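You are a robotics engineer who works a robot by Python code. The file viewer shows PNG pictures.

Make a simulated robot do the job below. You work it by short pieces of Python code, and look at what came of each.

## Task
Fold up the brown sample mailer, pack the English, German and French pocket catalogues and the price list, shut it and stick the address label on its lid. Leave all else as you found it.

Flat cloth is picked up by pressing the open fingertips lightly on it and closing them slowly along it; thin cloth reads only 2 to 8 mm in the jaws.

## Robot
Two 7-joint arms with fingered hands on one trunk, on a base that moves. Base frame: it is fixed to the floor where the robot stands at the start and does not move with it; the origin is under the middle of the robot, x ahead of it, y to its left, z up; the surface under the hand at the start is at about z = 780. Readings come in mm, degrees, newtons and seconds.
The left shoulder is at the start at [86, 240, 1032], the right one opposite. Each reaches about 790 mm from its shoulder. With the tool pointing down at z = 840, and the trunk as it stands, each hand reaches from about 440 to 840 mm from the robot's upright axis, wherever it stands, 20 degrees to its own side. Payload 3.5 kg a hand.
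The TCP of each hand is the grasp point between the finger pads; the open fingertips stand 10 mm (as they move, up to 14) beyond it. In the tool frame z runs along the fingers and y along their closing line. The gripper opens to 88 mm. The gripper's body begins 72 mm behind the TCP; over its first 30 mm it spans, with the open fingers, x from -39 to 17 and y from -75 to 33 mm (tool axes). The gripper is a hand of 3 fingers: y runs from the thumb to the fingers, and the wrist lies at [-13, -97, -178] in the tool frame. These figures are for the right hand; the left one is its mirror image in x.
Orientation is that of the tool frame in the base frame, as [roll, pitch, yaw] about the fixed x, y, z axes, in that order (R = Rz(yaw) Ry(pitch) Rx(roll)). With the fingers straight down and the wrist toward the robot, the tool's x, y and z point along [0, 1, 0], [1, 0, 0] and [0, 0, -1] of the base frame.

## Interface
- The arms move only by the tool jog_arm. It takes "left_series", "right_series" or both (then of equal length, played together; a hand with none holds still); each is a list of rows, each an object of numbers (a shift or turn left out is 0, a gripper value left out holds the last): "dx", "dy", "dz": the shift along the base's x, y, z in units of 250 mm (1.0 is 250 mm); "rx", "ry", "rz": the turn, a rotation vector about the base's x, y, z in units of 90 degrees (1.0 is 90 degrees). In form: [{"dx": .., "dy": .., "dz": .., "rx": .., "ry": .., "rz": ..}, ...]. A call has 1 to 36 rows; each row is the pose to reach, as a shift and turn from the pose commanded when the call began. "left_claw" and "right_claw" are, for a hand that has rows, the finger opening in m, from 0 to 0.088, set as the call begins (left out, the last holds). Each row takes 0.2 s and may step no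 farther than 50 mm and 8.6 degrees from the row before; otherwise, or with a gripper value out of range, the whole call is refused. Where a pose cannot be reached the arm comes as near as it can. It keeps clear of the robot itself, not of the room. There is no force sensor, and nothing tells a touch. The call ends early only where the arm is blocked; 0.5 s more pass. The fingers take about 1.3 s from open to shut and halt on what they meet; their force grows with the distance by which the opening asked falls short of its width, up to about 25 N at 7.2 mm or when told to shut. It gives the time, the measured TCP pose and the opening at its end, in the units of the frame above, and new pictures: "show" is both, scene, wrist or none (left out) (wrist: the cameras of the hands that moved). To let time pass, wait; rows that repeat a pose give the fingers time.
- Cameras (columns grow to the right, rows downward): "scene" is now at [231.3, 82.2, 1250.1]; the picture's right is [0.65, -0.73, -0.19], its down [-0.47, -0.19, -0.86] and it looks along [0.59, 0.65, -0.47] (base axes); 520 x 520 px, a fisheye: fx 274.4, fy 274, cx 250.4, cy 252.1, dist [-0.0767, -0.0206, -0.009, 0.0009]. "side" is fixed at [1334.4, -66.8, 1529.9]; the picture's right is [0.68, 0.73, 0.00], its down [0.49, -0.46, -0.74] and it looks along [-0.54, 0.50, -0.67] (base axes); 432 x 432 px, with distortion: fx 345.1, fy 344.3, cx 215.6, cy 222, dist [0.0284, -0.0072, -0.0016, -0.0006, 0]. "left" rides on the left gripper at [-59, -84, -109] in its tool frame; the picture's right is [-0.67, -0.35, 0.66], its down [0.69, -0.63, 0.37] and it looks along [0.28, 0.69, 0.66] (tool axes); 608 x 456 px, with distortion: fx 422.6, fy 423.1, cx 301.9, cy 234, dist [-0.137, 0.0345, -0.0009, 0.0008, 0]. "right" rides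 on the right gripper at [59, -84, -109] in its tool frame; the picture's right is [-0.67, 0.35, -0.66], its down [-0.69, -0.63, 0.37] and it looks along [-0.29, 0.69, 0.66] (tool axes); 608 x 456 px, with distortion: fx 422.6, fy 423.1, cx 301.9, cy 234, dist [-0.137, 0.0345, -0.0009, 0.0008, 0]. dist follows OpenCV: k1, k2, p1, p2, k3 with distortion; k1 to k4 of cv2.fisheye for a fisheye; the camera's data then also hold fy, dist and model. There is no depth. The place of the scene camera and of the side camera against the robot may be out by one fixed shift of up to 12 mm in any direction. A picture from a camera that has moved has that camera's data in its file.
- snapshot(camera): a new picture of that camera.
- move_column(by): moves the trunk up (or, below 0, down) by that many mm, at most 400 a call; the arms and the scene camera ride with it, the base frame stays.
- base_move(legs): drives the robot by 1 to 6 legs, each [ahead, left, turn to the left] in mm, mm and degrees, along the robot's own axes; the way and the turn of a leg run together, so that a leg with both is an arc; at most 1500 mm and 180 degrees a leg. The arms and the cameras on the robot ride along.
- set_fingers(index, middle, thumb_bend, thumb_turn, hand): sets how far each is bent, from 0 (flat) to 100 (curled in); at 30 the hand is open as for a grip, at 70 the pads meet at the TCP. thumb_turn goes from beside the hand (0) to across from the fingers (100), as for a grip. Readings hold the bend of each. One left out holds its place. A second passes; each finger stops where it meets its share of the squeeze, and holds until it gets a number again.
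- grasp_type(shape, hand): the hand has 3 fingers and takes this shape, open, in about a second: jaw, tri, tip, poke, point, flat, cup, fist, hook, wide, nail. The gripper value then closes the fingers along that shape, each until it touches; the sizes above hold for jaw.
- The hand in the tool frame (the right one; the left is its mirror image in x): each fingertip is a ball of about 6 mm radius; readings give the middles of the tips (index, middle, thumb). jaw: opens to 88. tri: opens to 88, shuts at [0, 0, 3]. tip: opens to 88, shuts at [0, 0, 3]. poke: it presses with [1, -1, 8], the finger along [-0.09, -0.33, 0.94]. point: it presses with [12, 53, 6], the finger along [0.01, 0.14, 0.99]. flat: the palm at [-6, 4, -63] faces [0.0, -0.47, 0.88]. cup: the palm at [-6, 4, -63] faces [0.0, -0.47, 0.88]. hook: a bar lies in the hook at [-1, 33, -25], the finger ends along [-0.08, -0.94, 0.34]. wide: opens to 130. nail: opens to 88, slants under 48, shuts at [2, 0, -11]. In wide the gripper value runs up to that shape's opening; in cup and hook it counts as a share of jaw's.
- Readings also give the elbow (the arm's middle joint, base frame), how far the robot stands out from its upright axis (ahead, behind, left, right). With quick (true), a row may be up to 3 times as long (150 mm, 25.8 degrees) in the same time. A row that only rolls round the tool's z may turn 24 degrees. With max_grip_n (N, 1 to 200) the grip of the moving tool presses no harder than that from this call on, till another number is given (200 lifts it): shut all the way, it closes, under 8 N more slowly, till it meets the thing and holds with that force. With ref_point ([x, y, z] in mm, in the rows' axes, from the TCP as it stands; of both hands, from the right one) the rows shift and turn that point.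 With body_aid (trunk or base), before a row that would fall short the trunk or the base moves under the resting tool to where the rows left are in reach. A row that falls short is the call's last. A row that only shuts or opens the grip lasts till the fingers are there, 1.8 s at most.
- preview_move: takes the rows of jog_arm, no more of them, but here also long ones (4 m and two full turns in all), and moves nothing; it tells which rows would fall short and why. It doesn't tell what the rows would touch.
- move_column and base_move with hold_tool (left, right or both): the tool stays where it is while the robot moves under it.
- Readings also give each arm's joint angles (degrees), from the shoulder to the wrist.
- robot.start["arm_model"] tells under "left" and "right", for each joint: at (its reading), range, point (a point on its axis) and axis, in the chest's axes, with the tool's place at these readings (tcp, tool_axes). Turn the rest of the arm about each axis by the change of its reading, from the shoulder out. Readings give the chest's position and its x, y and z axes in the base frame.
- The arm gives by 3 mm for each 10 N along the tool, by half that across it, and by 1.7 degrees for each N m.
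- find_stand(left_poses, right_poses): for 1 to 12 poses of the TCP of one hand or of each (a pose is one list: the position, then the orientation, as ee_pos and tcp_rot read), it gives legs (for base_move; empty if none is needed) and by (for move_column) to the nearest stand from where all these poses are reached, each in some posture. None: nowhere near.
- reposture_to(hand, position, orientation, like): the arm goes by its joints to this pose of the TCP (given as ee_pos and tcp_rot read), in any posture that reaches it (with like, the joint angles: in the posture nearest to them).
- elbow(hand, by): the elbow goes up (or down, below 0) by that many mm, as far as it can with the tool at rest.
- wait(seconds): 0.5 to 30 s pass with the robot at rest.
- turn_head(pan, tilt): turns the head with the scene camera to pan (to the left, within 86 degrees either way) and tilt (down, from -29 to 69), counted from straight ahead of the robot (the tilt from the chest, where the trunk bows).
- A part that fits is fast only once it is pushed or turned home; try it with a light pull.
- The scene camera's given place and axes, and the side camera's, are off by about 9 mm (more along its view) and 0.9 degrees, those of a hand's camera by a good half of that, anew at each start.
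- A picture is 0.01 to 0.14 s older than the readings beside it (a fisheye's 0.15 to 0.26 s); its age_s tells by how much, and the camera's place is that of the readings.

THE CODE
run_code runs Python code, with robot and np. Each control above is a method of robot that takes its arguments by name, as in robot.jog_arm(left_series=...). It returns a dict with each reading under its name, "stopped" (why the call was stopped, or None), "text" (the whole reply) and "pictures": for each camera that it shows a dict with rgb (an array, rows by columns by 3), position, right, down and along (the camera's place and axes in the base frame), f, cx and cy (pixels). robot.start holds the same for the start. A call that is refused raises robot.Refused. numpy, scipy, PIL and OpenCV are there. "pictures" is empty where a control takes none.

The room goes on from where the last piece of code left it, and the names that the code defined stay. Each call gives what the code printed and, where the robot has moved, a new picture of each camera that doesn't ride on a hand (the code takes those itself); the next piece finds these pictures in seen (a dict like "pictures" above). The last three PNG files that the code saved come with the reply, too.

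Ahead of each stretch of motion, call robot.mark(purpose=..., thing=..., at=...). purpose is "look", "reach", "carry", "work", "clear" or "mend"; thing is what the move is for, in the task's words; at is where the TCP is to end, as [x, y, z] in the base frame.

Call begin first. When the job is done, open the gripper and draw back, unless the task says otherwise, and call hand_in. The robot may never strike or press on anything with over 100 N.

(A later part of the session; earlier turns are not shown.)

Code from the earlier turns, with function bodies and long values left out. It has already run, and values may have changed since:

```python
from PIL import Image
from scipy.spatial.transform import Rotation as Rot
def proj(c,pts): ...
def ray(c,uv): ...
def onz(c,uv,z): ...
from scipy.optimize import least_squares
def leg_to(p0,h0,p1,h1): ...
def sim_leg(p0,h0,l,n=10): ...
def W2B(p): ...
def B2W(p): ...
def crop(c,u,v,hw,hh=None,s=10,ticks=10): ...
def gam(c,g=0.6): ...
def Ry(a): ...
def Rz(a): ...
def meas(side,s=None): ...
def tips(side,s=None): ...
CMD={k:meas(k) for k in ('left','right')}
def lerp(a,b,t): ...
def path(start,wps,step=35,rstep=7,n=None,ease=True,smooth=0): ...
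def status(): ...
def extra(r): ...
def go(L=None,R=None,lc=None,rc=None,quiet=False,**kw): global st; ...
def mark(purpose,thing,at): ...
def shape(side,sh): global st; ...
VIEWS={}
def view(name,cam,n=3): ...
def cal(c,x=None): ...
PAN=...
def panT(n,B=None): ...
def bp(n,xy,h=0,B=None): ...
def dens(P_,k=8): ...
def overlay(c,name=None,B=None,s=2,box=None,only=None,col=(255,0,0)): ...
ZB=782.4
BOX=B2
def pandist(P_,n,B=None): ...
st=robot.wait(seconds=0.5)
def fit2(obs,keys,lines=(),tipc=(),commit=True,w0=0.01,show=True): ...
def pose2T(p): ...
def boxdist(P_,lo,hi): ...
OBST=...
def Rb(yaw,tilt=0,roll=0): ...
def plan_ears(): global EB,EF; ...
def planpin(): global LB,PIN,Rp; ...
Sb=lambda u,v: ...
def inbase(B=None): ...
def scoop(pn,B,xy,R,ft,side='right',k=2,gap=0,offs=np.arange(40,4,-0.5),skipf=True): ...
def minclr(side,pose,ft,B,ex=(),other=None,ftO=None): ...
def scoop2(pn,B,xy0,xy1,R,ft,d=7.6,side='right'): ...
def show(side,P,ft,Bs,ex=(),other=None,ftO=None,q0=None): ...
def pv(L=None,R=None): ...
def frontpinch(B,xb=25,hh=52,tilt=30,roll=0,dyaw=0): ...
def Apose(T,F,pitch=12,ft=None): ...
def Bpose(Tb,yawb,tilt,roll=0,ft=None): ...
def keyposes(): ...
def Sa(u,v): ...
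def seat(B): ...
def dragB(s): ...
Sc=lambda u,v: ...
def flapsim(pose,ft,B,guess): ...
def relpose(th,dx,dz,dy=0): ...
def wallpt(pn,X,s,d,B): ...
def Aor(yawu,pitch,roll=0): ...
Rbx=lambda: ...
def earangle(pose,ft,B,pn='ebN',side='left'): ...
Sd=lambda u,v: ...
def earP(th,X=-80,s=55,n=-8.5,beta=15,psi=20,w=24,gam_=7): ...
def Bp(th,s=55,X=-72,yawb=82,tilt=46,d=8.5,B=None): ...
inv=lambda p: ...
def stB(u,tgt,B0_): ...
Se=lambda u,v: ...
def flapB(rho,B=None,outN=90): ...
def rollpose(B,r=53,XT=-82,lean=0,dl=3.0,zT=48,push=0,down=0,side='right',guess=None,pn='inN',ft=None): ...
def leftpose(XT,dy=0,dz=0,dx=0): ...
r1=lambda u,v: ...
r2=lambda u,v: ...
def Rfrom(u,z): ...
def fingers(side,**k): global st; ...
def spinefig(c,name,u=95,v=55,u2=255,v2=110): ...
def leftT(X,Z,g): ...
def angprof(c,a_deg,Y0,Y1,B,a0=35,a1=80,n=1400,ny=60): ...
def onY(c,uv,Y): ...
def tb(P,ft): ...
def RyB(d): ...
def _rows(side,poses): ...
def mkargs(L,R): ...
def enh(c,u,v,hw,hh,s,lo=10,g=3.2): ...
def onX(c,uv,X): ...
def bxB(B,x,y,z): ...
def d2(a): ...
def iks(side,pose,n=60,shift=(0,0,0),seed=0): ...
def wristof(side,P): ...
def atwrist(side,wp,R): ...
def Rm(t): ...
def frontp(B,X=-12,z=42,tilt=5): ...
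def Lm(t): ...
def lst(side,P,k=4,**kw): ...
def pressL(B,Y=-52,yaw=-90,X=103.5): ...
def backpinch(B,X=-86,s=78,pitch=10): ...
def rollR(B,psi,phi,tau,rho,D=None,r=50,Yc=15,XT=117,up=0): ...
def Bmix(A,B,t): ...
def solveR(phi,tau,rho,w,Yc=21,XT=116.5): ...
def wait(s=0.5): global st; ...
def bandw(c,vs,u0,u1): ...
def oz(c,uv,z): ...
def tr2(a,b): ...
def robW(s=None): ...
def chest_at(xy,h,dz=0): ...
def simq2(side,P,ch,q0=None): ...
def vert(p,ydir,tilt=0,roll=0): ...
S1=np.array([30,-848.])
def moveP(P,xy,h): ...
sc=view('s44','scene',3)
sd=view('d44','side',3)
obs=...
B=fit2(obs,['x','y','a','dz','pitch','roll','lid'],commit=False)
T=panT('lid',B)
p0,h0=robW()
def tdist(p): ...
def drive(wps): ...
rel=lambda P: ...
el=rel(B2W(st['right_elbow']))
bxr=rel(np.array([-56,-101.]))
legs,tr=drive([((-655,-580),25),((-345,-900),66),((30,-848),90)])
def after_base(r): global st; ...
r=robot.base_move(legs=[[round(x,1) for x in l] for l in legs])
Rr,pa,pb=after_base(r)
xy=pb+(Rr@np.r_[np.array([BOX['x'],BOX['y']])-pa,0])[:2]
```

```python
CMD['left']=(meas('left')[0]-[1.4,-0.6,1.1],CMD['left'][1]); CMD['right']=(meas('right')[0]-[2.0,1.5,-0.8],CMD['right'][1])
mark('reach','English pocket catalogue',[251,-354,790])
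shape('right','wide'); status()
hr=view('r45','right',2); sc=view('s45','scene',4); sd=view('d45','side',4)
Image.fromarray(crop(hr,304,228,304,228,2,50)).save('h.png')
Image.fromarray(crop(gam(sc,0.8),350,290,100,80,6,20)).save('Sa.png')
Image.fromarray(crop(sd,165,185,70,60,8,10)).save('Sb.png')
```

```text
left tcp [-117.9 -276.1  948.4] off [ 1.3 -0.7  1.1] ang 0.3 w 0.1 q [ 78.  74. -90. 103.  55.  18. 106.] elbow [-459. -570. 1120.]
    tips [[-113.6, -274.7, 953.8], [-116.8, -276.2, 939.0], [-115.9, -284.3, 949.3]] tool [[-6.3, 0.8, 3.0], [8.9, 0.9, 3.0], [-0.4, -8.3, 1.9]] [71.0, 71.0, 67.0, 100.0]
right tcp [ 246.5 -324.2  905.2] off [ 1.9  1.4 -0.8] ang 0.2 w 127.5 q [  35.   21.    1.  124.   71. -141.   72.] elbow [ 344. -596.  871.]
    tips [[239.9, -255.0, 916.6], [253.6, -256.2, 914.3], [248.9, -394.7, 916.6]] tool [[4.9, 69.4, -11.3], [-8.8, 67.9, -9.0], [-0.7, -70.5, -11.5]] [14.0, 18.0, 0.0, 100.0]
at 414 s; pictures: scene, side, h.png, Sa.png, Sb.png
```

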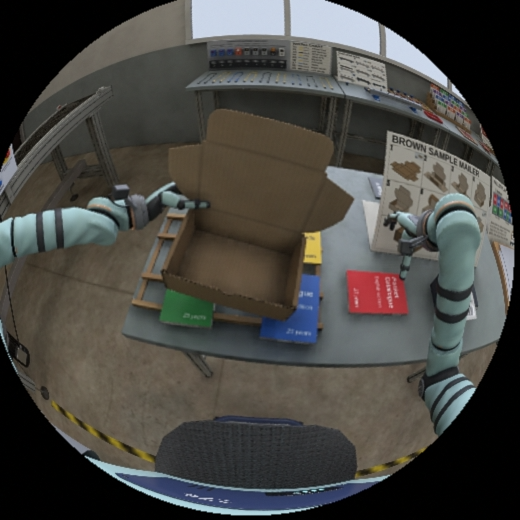

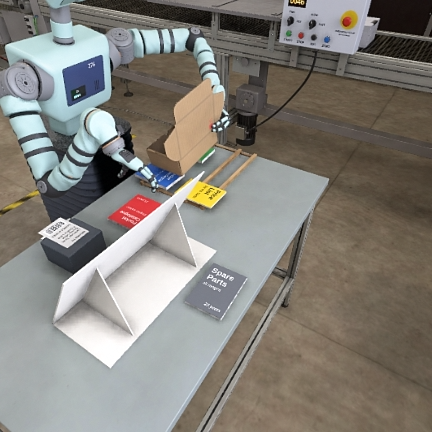

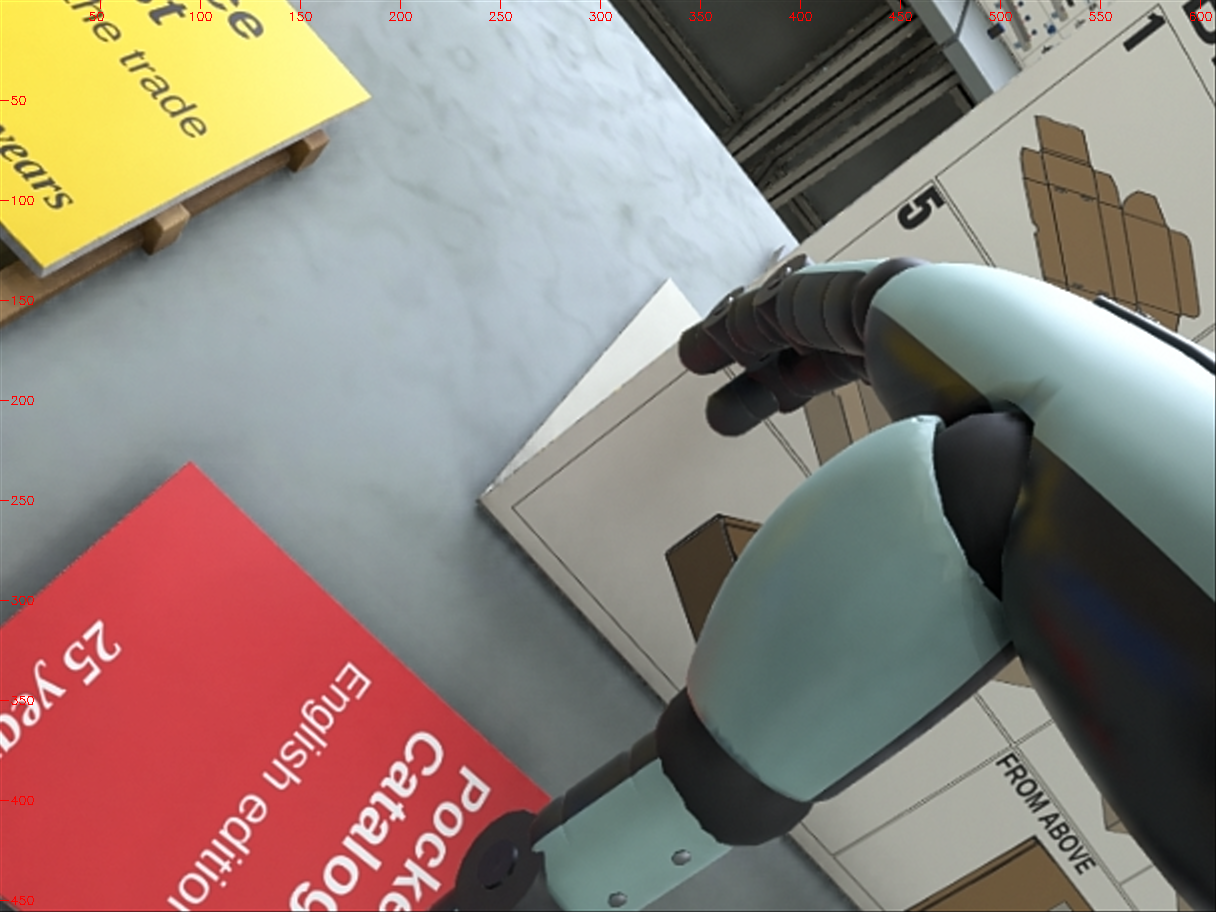

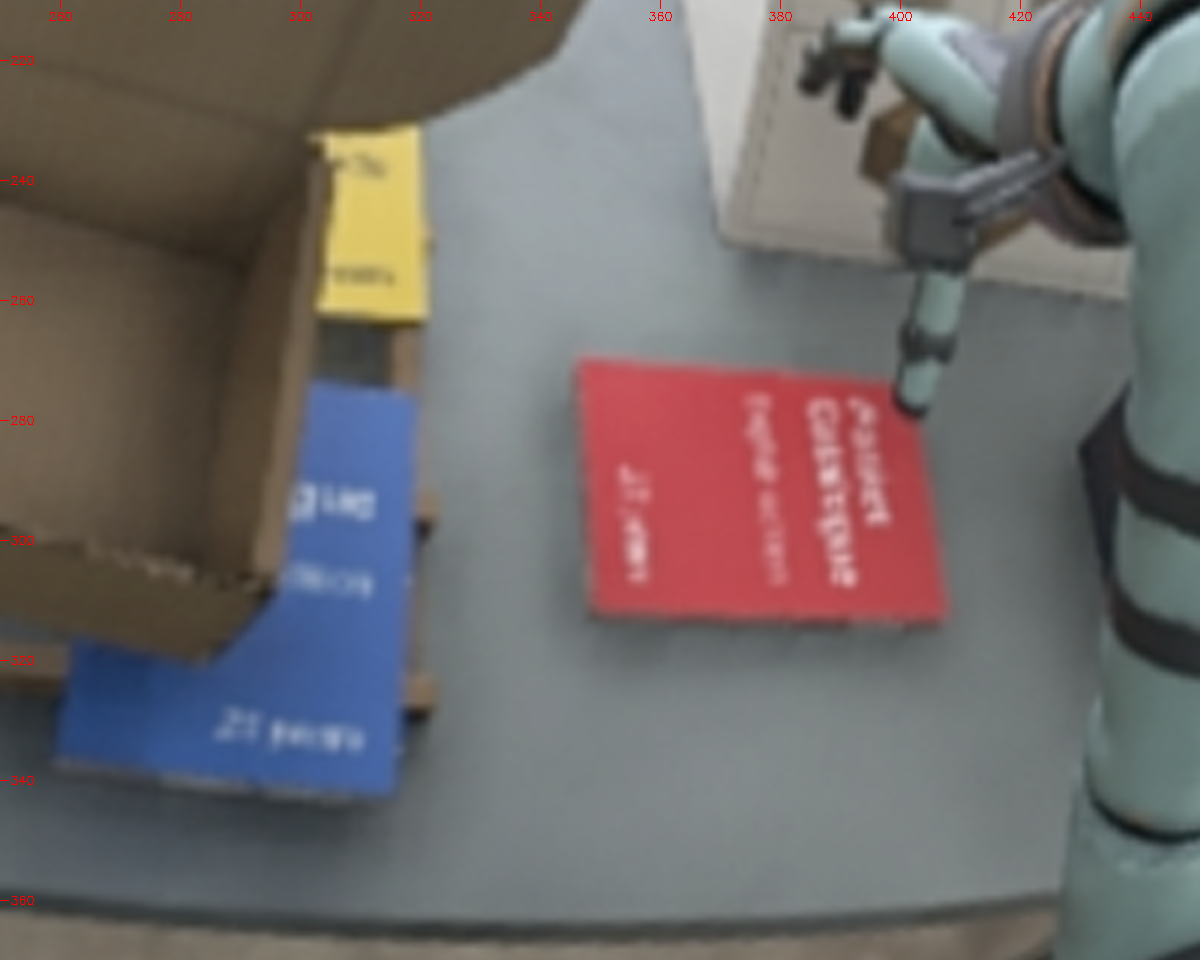

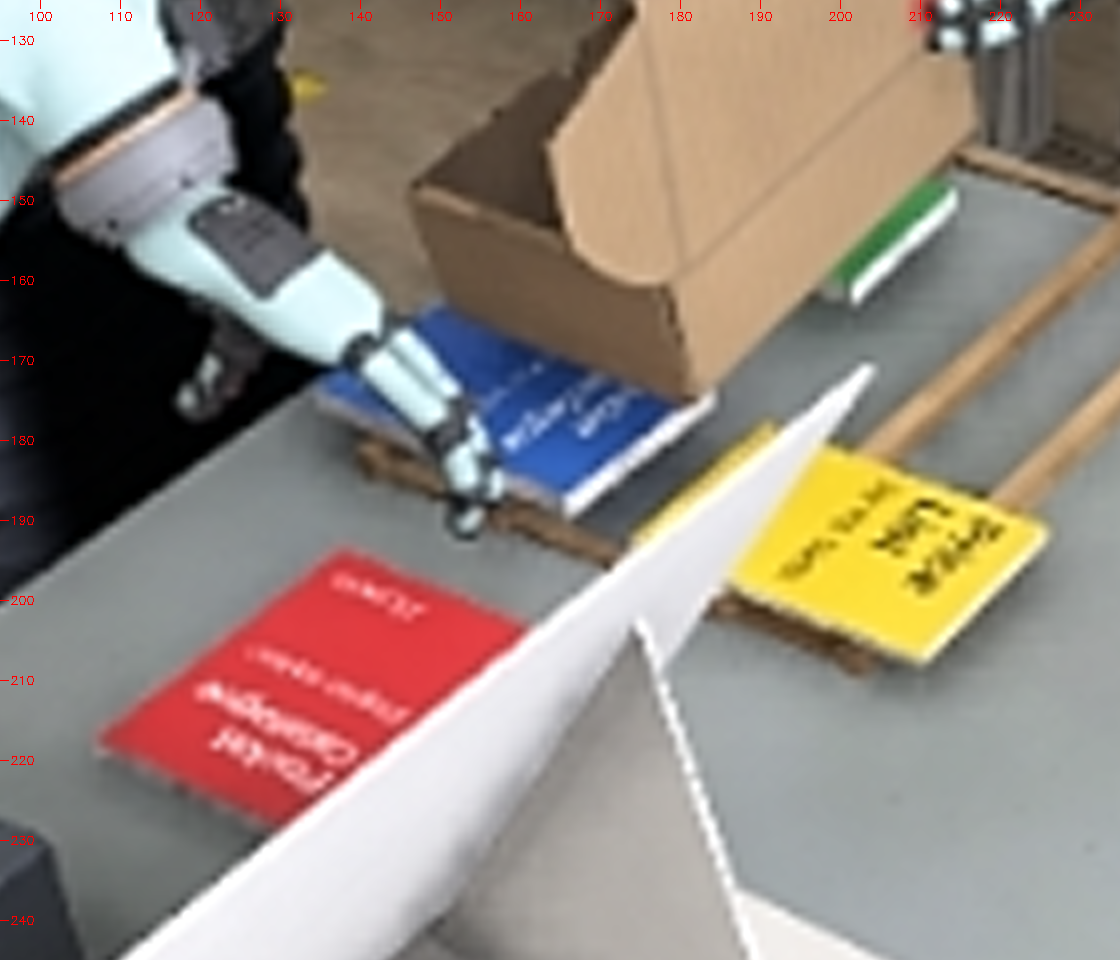

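```python
def rectP(x,uv):  # x: cx,cy,angle of the long side,ztop ; uv in units of half sides (long, short)
    uv=np.atleast_2d(np.array(uv,float)); return np.c_[uv*[74,52.5]@Rz(x[2])[:2,:2].T+x[:2],np.full(len(uv),x[3])]
def fitrect(x0,obs,lines=(),wz=0.0):
    def f(x):
        o=[]
        for c,k,uv in obs: o+=list(proj(cal(c),W2B(rectP(x,k)))[0]-np.array(uv))
        for c,k0,k1,uv in lines:
            P=proj(cal(c),W2B(rectP(x,np.linspace(k0,k1,60)))); i=min(np.linalg.norm(P-uv,axis=1).argmin(),58)
            t=P[i+1]-P[i]; t/=np.linalg.norm(t); e=np.array(uv)-P[i]; o.append(t[0]*e[1]-t[1]*e[0])
        return np.r_[o,wz*(x[3]-x0[3])]
    s=least_squares(f,np.array(x0,float)); print(s.x.round(1),'resid',s.fun.round(1)); return s.x
obs=[(hr,(-1,1),(95.3,231)),(sc,(-1,1),(346.7,269.7)),(sc,(1,-1),(407.5,311.8)),(sc,(-1,-1),(348.8,311))]
lines=[(hr,(-1,1),(1,1),(272,399)),(hr,(-1,1),(1,1),(180,315)),(hr,(-1,-1),(-1,1),(1,312.5))]
ENG=fitrect([251,-354,0,790],obs,lines); ENG=fitrect([251,-354,0,789],obs,lines,wz=3)
print(B2W(onz(cal(hr),np.array([95.3,231]),789)),B2W(onz(cal(hr),np.array([272,399.]),789)),B2W(onz(cal(sc),np.array([346.7,269.7]),789)),B2W(onz(cal(sd),np.array([137.8,193.5]),789)))
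obs=[(hr,(1,-1),(185.5,48.5)),(hr,(-1,-1),(21,135)),(sc,(-1,-1),(321.3,263))]
PL_=fitrect([66,-216,90,801],obs)
print('poster corner',B2W(onz(cal(hr),np.array([239,250.]),782)), 'rack end',B2W(onz(cal(hr),np.array([95,108.]),795)))
Image.fromarray(crop(hr,45,125,45,35,12,10)).save('h.png')
```

```text
[ 250.2 -351.    -1.7  793.3] resid [-1.1  1.  -0.4 -3.6 -0.5 -2.2  0.1 -3.3 -0.6 -0.2 -0.3  0. ]
[ 250.1 -348.8   -1.7  789.1] resid [-1.1  1.1 -1.1 -3.3 -1.5 -2.2 -0.6 -3.4 -0.5 -0.2 -0.6  0.2]
[ 177.6 -293.2  789. ] [ 326.1 -298.1  789. ] [ 179.4 -303.1  789. ] [ 167.9 -410.   789. ]
[  66.3 -215.9   88.6  803.5] resid [-0.2  0.2 -0.3  0.4  0.2 -3.1  0. ]
poster corner [ 252.9 -224.6  782. ] rack end [ 122.3 -237.1  795. ]
at 414 s; pictures: h.png
```

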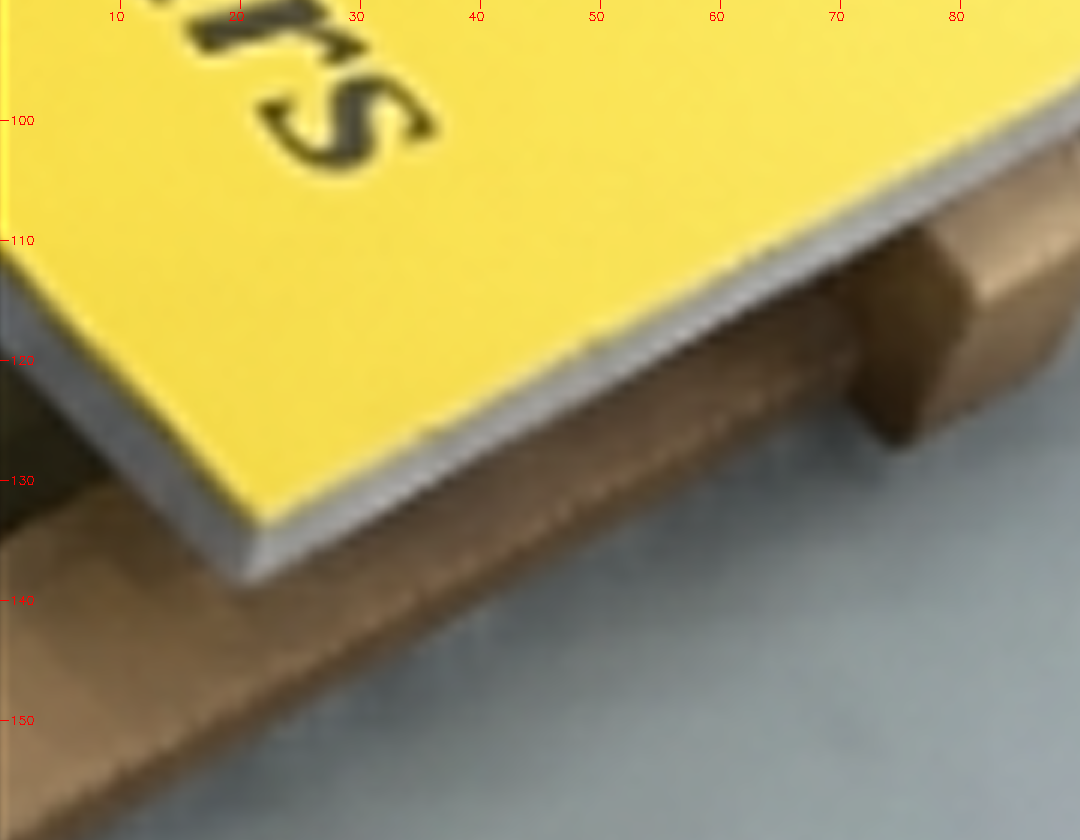

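```python
offR=np.array([2.0,1.5,-0.8])
Pe=vert(np.array([250,-349.5,786])-offR,90-1.7)
PR=path(CMD['right'],[(Pe[0]+[0,0,45],Pe[1],32),(Pe[0],Pe[1],15)],smooth=0.6)
print(len(PR),pv(None,PR))
mark('reach','English pocket catalogue',Pe[0])
go(None,PR,rc=120)
hr=view('r46','right',2); Image.fromarray(crop(hr,304,228,304,228,2,50)).save('h.png')
sd=view('d46','side',4); Image.fromarray(crop(sd,135,195,45,40,12,10)).save('Sb.png')
```

```text
7 every row is in reach
  >> right joints allow a turn about the tool's z of: [70.0, -290.0]
left tcp [-117.7 -276.1  948.4] off [ 1.5 -0.6  1.1] ang 0.3 w 0.1 q [ 78.  74. -90. 103.  55.  18. 106.] elbow [-456. -567. 1124.]
    tips [[-113.4, -274.7, 953.8], [-116.6, -276.2, 939.0], [-115.7, -284.3, 949.3]] tool [[-6.3, 0.8, 3.0], [8.9, 0.9, 3.0], [-0.4, -8.3, 1.9]] [71.0, 71.0, 67.0, 100.0]
right tcp [ 250.7 -349.6  786.2] off [ 2.7  1.4 -0.6] ang 0.4 w 119.8 q [  18.   23.   -8.  121.   45. -107.   59.] elbow [ 368. -684.  837.]
    tips [[246.5, -283.0, 794.4], [261.4, -283.6, 793.1], [249.1, -416.7, 794.5]] tool [[5.7, 66.4, -8.3], [-9.2, 66.2, -7.0], [-0.1, -67.2, -8.2]] [18.0, 19.0, 0.0, 100.0]
at 416 s; pictures: scene, side, h.png, Sb.png
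```

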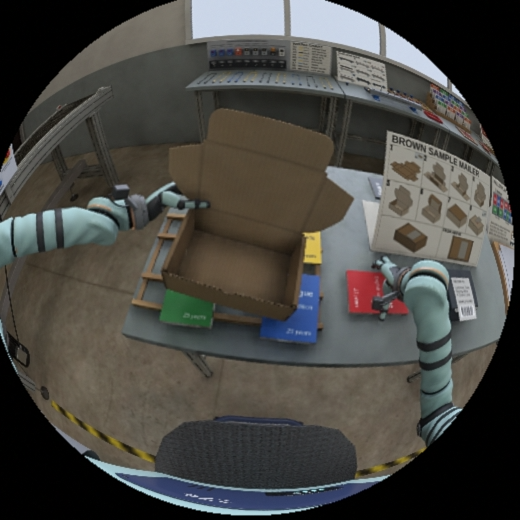

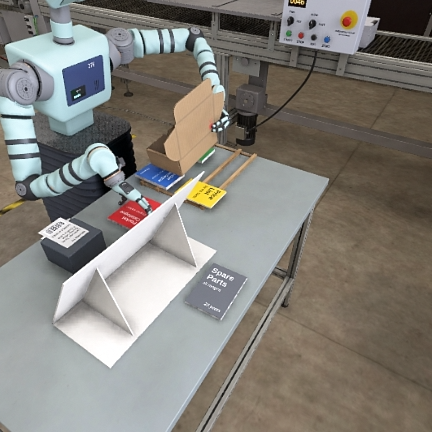

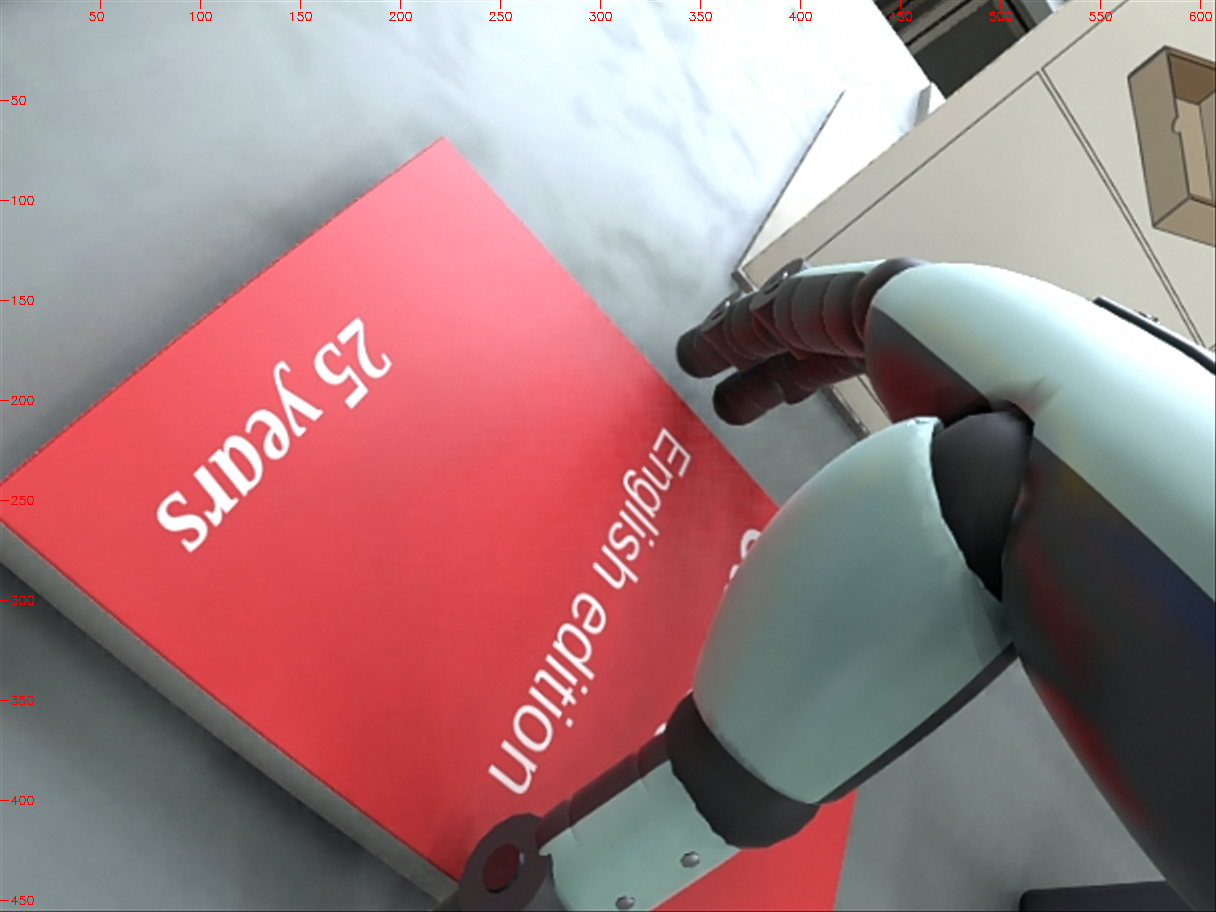

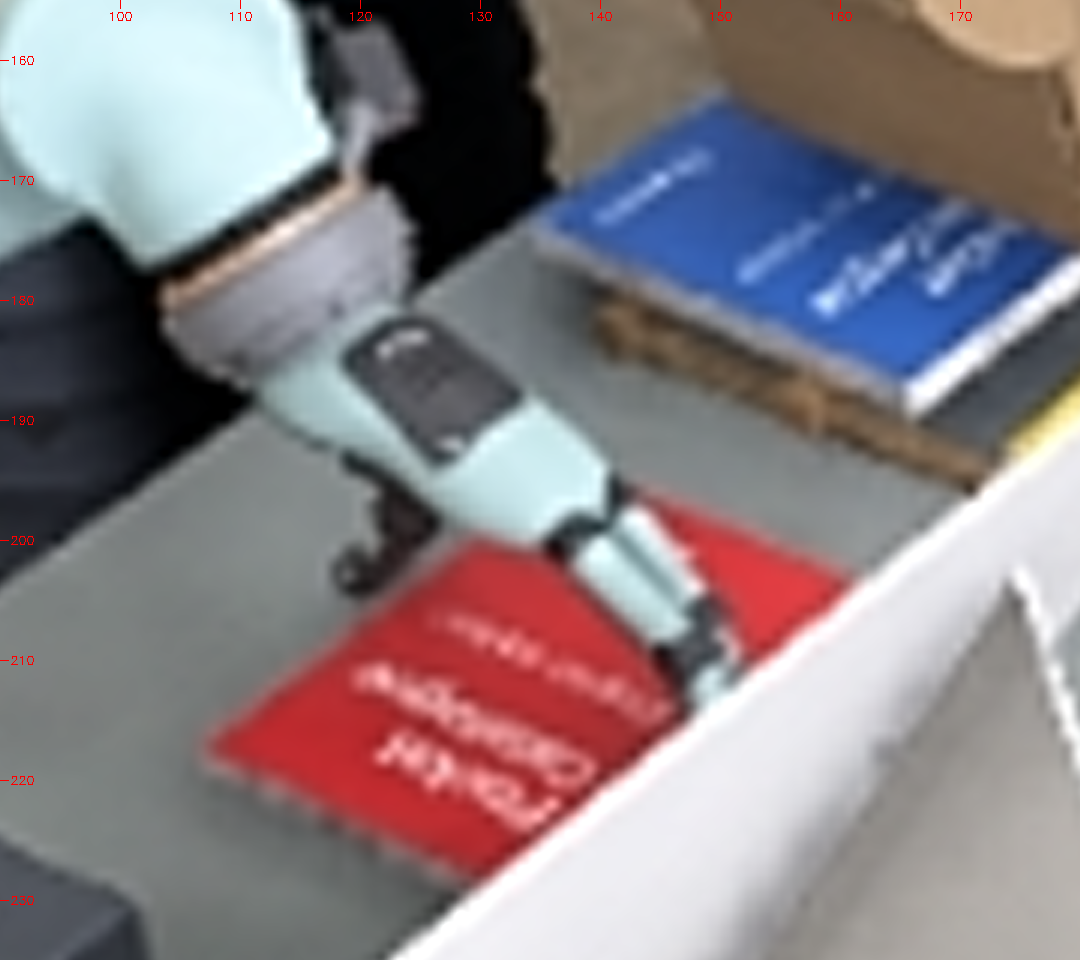

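```python
h45=VIEWS['r45']
obs=[(h45,(-1,1),(95.3,231)),(hr,(-1,1),(222,68.5))]
lines=[(h45,(-1,1),(1,1),(272,399)),(h45,(-1,-1),(-1,1),(1,312.5)),(hr,(-1,-1),(1,-1),(1,260)),(hr,(-1,-1),(1,-1),(225,443)),(hr,(-1,-1),(-1,1),(1,240.5)),(hr,(1,-1),(1,1),(428,398)),(hr,(1,-1),(1,1),(417,454)),(hr,(-1,1),(1,1),(388,253))]
ENG=fitrect([251,-354,0,790],obs,lines)
e0=rectP(ENG,(0,-1))[0]; nrm=Rz(ENG[2])@[0,1,0]; cc=cal(hr); o=B2W(cc['position'])
for uv in [(1,260),(1,281.5),(225,443),(214,451)]:
    d=B2W(cc['position']+100*ray(cc,np.array(uv,float)))-o; print((o+d*((e0-o)@nrm)/(d@nrm)).round(1))
print(((tips('right')-np.r_[ENG[:2],0])@Rz(ENG[2])).round(1))
```

```text
[ 250.5 -350.5   -1.7  793. ] resid [-0.3  1.   1.1  0.1 -0.1 -1.  -1.1  1.5  0.9  0.   0.4 -0.2  0. ]
[ 178.4 -400.8  793.8]
[ 180.4 -400.9  781.3]
[ 248.2 -402.9  791.7]
[ 252.7 -403.1  779.5]
[[ -6.   67.3 794.4]
 [  8.9  67.2 793.1]
 [  0.6 -66.3 794.5]]
at 416 s; pictures: none, as the robot has not moved
```

```python
P0=CMD['right']; P1=(P0[0]+[0,-0.5,-2.8],P0[1])
mark('reach','English pocket catalogue',P1[0])
go(None,[P1]*5,rc=92,max_grip_n=16)
print(((tips('right')-np.r_[ENG[:2],0])@Rz(ENG[2])).round(1))
hr=view('r47','right',1); Image.fromarray(crop(hr,304,228,304,228,2,50)).save('h.png')
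```

```text
>> right joints allow a turn about the tool's z of: [70.0, -290.0]
left tcp [-118.  -276.5  948.4] off [ 1.2 -1.   1.1] ang 0.3 w 0.1 q [ 78.  74. -90. 103.  55.  19. 106.] elbow [-455. -567. 1120.]
    tips [[-113.8, -275.1, 953.8], [-116.9, -276.6, 939.0], [-116.0, -284.7, 949.3]] tool [[-6.3, 0.8, 3.0], [8.9, 0.9, 3.0], [-0.4, -8.3, 1.9]] [71.0, 71.0, 67.0, 100.0]
right tcp [ 250.7 -349.3  786.2] off [2.7 2.2 2.2] ang 0.7 w 101.2 q [  18.   24.   -8.  121.   44. -106.   58.] elbow [ 369. -685.  838.]
    tips [[247.1, -294.0, 788.1], [260.4, -293.5, 787.1], [249.6, -409.0, 789.9]] tool [[5.0, 55.2, -1.3], [-8.3, 56.0, -0.3], [-0.3, -59.7, -4.3]] [26.0, 26.0, 0.0, 100.0]
[[ -5.1  56.4 788.1]
 [  8.2  57.3 787.1]
 [  0.8 -58.5 789.9]]
at 418 s; pictures: scene, side, h.png
```

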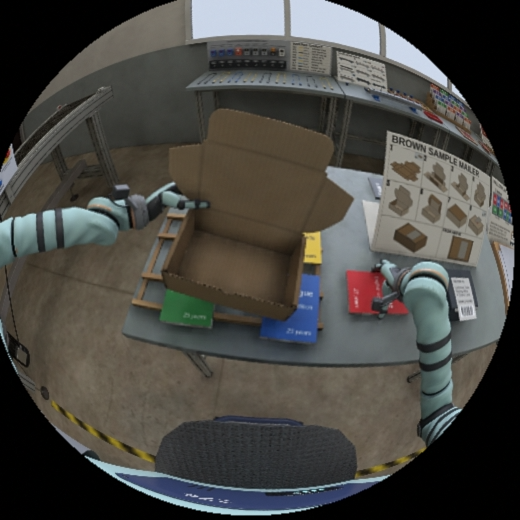

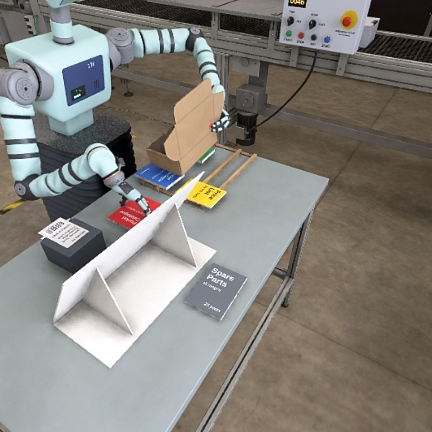

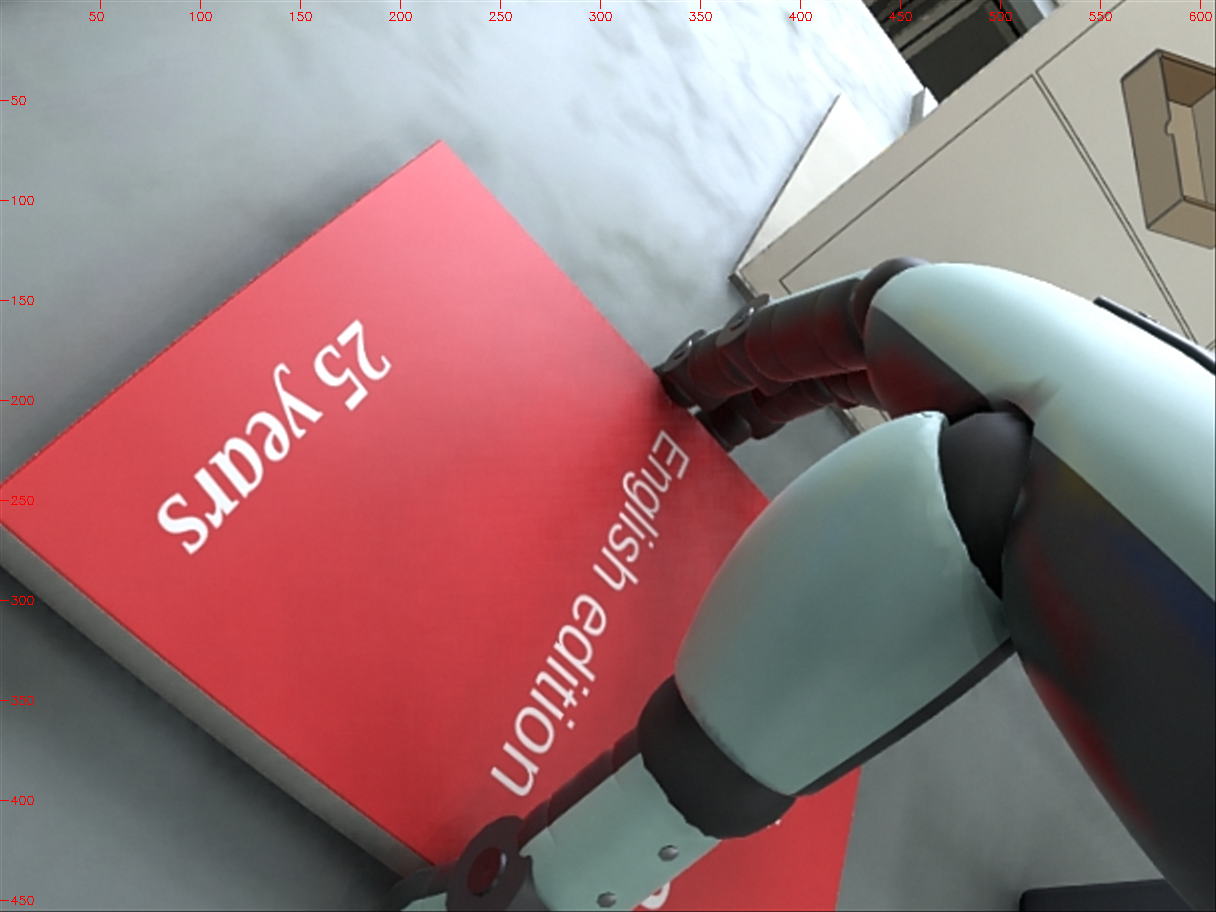

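```python
sc=view('s47','scene',4); sd=view('d47','side',4); hl=view('l47','left',1)
overlay(gam(sc,0.7),'Sa.png',None,5,(140,100,370,340)); overlay(gam(sd,0.8),'Sb.png',None,8,(130,70,250,195)); overlay(gam(hl,0.7),'h.png',None,2);
```

```text
at 418 s; pictures: Sa.png, Sb.png, h.png
```

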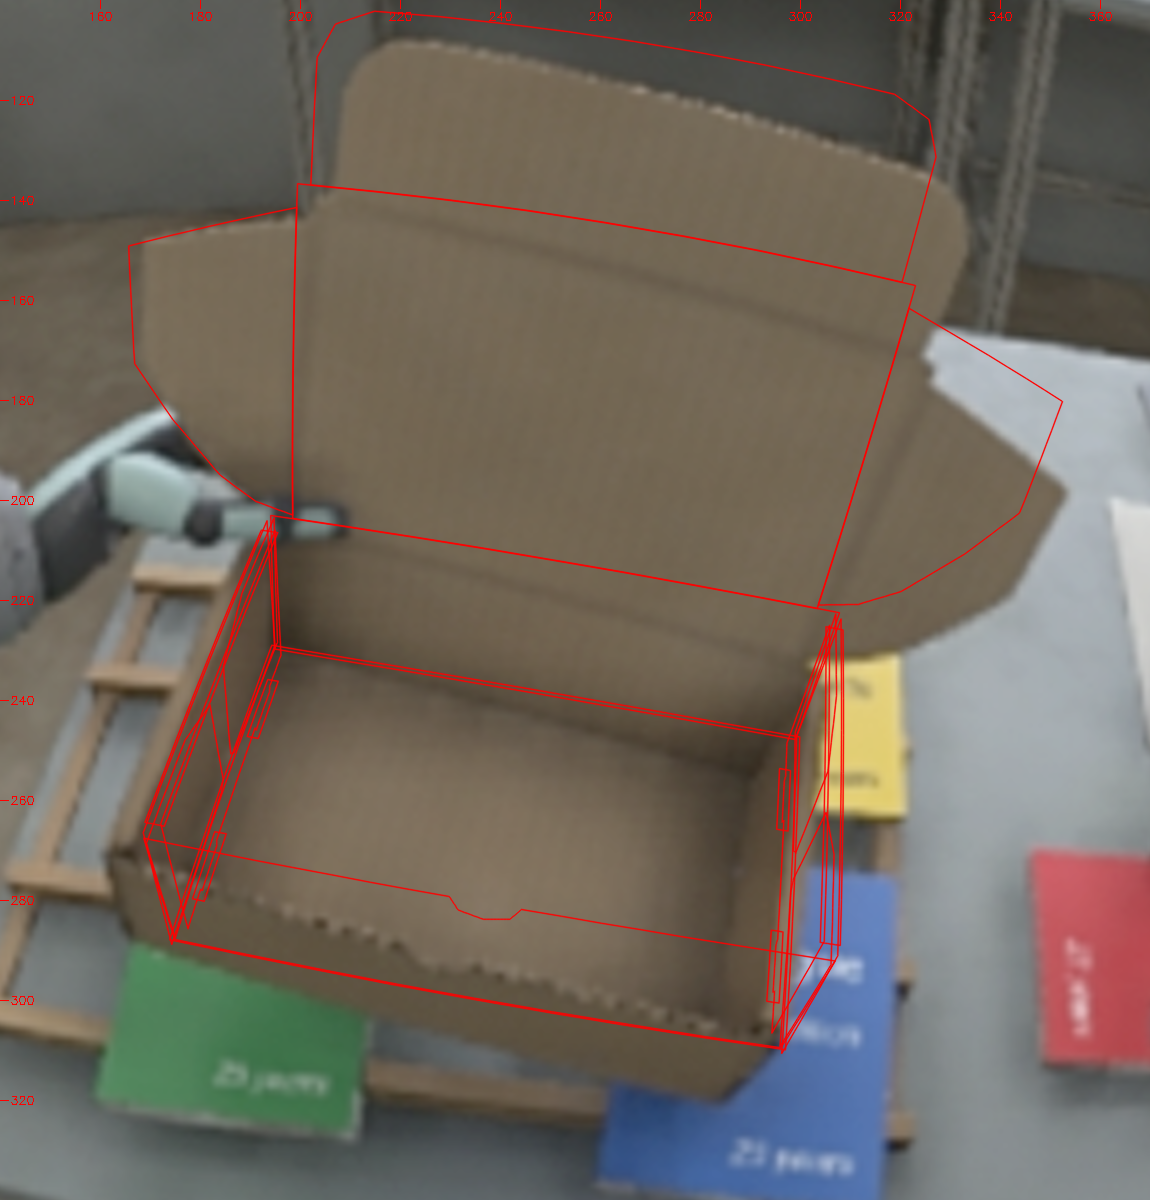

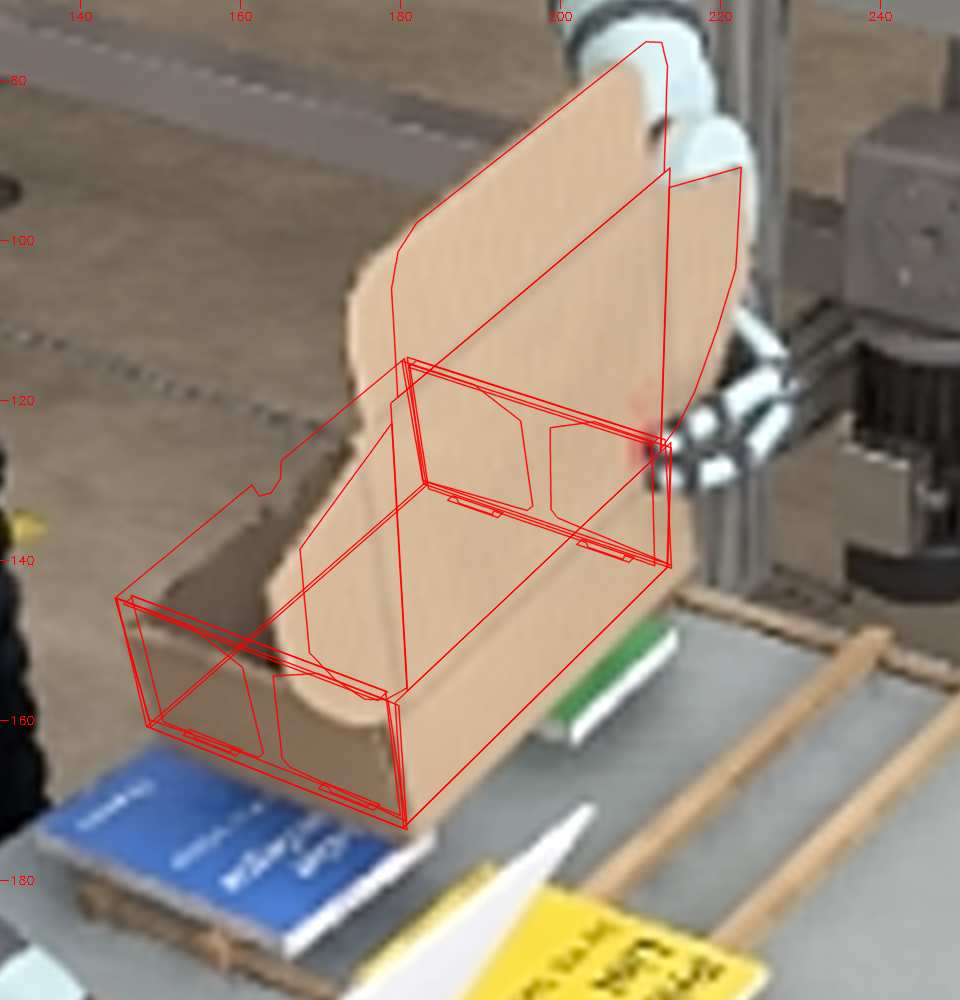

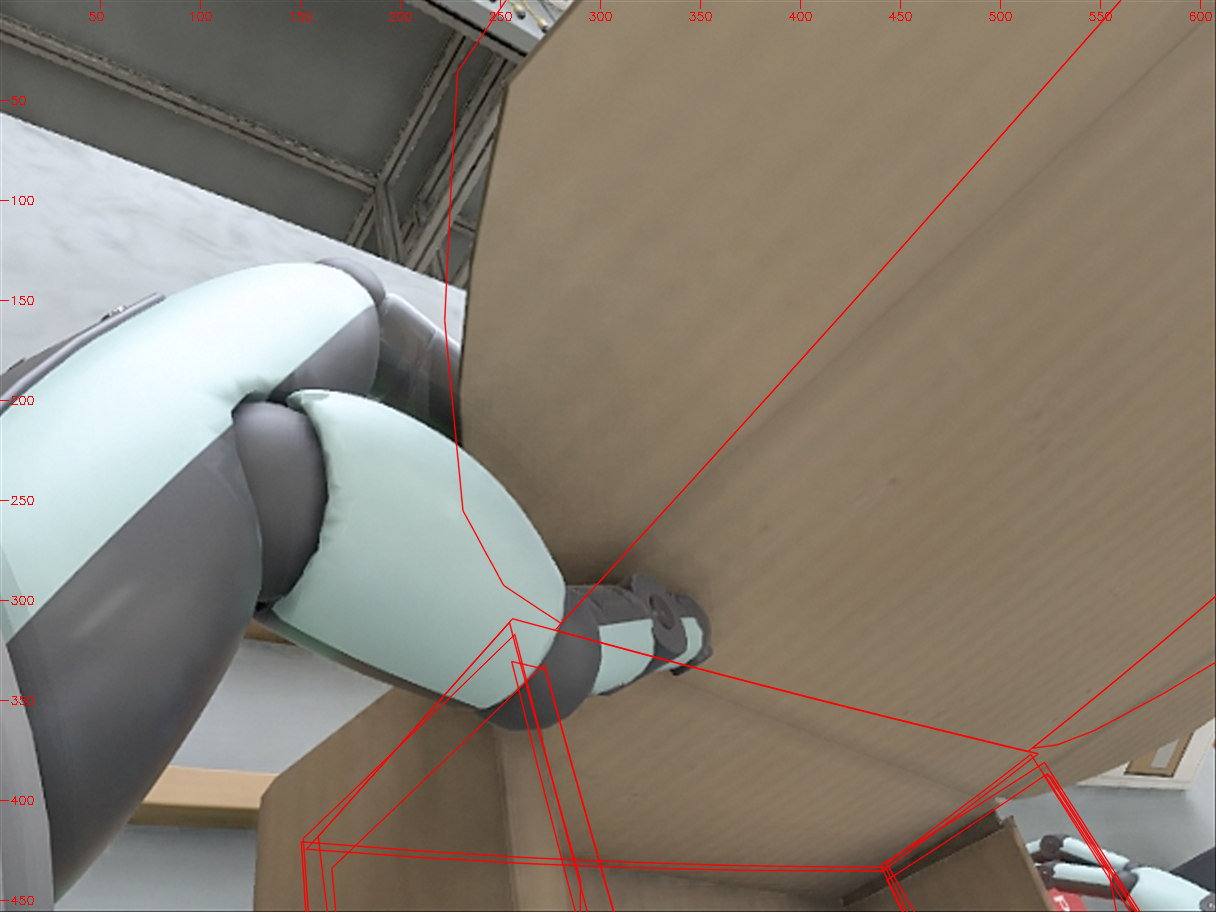

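```python
obs=[(sc,('front',(108.2,-140.5),-1),(294,307.5)),(sc,('front',(-108.2,-140.5),-1),(161.5,270.5)),(sc,('base',(110,-73),-3),(284,320.5)),
     (sc,('base',(102,70),0),(290,255)),(sc,('lid',(-99.5,280.8),0),(202.5,139.5)),(sc,('dF',(160,252),0),(353,198.5)),(sc,('dN',(-160,252),0),(169,149)),
     (sd,('base',(110,73),-3),(181.5,174.5)),(sd,('front',(108.2,-140.5),-2),(146,148)),(sd,('base',(-110,73),-3),(217,141.5)),
     (hl,('back',(108.2,141.3),0),(498,400)),(hl,('base',(108.2,70),0),(420,452)),(hl,('dN',(-160,203),0),(255,41))]
B=fit2(obs,['x','y','a','dz','pitch','roll','lid'],commit=True)
print(bp('base',[(110,-73),(110,73),(-110,-73),(-110,73)],-3,B).round())
T=panT('lid',B); print('pinch on lid',(np.linalg.inv(T)@np.r_[tips('left')[2],1])[:3].round(1))
print(meas('left')[1].round(2))
```

```text
{'x': -61.8, 'y': -362.9, 'a': -4.9, 'dz': 68.1, 'pitch': 11.4, 'roll': 2.0, 'lid': 0.7} resid [[2.0, -2.8], [3.3, -0.4], [0.7, -2.2], [0.4, -1.6], [1.0, 2.1], [0.1, 0.2], [-0.5, 0.9], [0.4, 2.4], [-0.4, 1.2], [-0.4, -0.4], [2.2, 3.1], [-1.9, 0.3], [-0.5, -0.8]] []
[[  38. -445.  823.]
 [  52. -299.  828.]
 [-177. -426.  867.]
 [-163. -281.  872.]]
pinch on lid [-79.  154.7   0.5]
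[[-0.2 -0.   1. ]
 [-0.1  1.  -0. ]
 [-1.  -0.1 -0.2]]
at 418 s; pictures: none, as the robot has not moved
```

```python
OBST.clear()
OBST.update({'rack':((-285,-440,780),(128,-160,797)),'yellow':((12,-292,796),(121,-140,804)),'blue':((-5,-485,796),(112,-326,809)),'green':((-213,-470,796),(-92,-312,810)),
  'disp':((415,-434,780),(540,-323,857)),'label':((435,-468,852),(517,-349,860)),'posterlow':((250,-232,780),(685,-40,860)),'postermid':((250,-212,860),(685,-40,960)),'postertop':((250,-185,960),(685,-40,1090))})
def attachB(B,P0,P):
    T0=panT('base',B); M=pose2T(P)@np.linalg.inv(pose2T(P0))@T0
    e=Rot.from_matrix(M[:3,:3]).as_euler('ZYX',degrees=True)
    return dict(B,x=M[0,3],y=M[1,3],dz=M[2,3]-ZB,a=e[0],pitch=e[1],roll=e[2])
def boxpts(B): return np.vstack([bp(n,dens(PAN[n][3]),-2,B) for n in PAN])
def boxclr(B):
    P=boxpts(B); o={n:float(boxdist(P,*OBST[n]).min()) for n in OBST}; k=min(o,key=o.get); return k,round(o[k]),round(P[:,2].min()-780.3)
Lc=CMD['left']; Rc=CMD['right']; B0=dict(BOX)
Rl=Rz(3)@Ry(-5)@Lc[1]
Lend=(np.array([191.5,-325,863.]),Rl)
wpsL=[(np.array([-85,-283,962.]),lerp(Lc,Lend,0.6)[1]),(np.array([60,-310,945.]),Rl),(np.array([170,-323,915.]),Rl),(np.array([191.5,-325,888.]),Rl,18),(Lend[0],Rl,9)]
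PLm=path(Lc,wpsL,step=38,smooth=0.7)
Rw=vert([335,-440,925],90,tilt=8)
PRm=path(Rc,[(Rc[0]+[0,0,22],Rc[1],11),(Rc[0]+[25,-35,105],lerp(Rc,Rw,0.6)[1],35),Rw],step=35,smooth=0.5)
PLm=[Lc]*2+PLm
ftW=np.array(st['right_fingertips']); fL=np.array(st['left_fingertips'])
ENGrel=(rectP(ENG,dens([(-1,-1),(1,-1),(1,1),(-1,1)],10))-[0,0,12]-meas('right')[0])@meas('right')[1]
for i,p in enumerate(PLm):
    b=attachB(B0,Lc,p); pr=PRm[min(i,len(PRm)-1)]; bk=pr[0]+ENGrel@pr[1].T
    print(i,p[0].round(),boxclr(b),'hand',minclr('left',p,fL,b,ex=[(n,('i','m','t','')) for n in PAN]),'right',pr[0].round(),minclr('right',pr,ftW,b),'book',round(min(float(pandist(bk,n,b).min()) for n in PAN)))
print(pv(PLm,PRm)); print(attachB(B0,Lc,Lend))
```

```text
0 [-119. -275.  947.] ('blue', 15, 44) hand (99, '') right [ 248. -352.  789.] (3.0, 'table:m_tip') book 131
1 [-119. -275.  947.] ('blue', 15, 44) hand (99, '') right [ 248. -352.  799.] (12.9, 'table:m_tip') book 128
2 [-103. -279.  954.] ('blue', 27, 55) hand (99, '') right [ 251. -355.  815.] (29.4, 'table:m_tip') book 110
3 [ -68. -286.  959.] ('blue', 36, 65) hand (99, '') right [ 259. -367.  842.] (57.4, 'table:t_tip') book 76
4 [ -32. -293.  956.] ('blue', 38, 63) hand (99, '') right [ 267. -379.  870.] (64.5, 'outF:cam') book 44
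5 [   4. -300.  952.] ('blue', 40, 60) hand (99, '') right [ 281. -393.  893.] (47.3, 'dF:i_pip') book 17
6 [  40. -306.  947.] ('blue', 41, 57) hand (99, '') right [ 302. -412.  906.] (44.3, 'dF:i3') book 1
7 [  76. -312.  940.] ('blue', 38, 51) hand (99, '') right [ 324. -431.  919.] (46.9, 'dF:i4') book 6
8 [ 111. -316.  931.] ('blue', 34, 42) hand (95.5, 'green:wrist') right [ 335. -440.  925.] (41.8, 'spF:i_tip') book 19
9 [ 146. -320.  921.] ('blue', 28, 32) hand (85.3, 'blue:flange') right [ 335. -440.  925.] (35.0, 'front:t_tip') book 24
10 [ 172. -323.  910.] ('blue', 25, 21) hand (72.5, 'blue:wrist') right [ 335. -440.  925.] (42.2, 'lid:m_tip') book 32
11 [ 184. -324.  897.] ('rack', 23, 8) hand (59.2, 'blue:wrist') right [ 335. -440.  925.] (41.7, 'lid:m_tip') book 44
12 [ 191. -325.  885.] ('disp', 17, -4) hand (47.6, 'blue:wrist') right [ 335. -440.  925.] (41.5, 'lid:m_tip') book 50
13 [ 192. -325.  876.] ('disp', 11, -13) hand (38.6, 'blue:wrist') right [ 335. -440.  925.] (41.7, 'lid:m_tip') book 50
14 [ 192. -325.  867.] ('disp', 5, -22) hand (29.8, 'blue:wrist') right [ 335. -440.  925.] (41.9, 'lid:m_tip') book 50
15 [ 192. -325.  863.] ('disp', 1, -26) hand (25.4, 'blue:wrist') right [ 335. -440.  925.] (42.0, 'lid:m_tip') book 50
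right hand would fall short: row 8, 9, 10, 11, 12, 13, 14 (row 8: joint 4 at its end (1 is at the shoulder); short by 25.0 mm and 1.0 degrees; another posture of the arm reaches the last pose; with body_aid the robot looks for a place from which the rows are i
{'x': np.float64(261.5431544995516), 'y': np.float64(-408.8833120970028), 'a': np.float64(-1.8719388551027338), 'front': 87, 'back': 85.5, 'lid': 0.7236987635204224, 'tuck': 0.0, 'efF': 90, 'ebF': 90, 'outF': 90, 'spF': 90, 'inF': 90, 'dF': 0.0, 'efN': 90, 'ebN': 90, 'outN': 90, 'spN': 90, 'inN': 90, 'dN': 0.0, 'roll': np.float64(2.4825391468833926), 'dz': np.float64(-10.879252912060906), 'pitch': np.float64(6.3727762916248)}
at 418 s; pictures: scene, side
```

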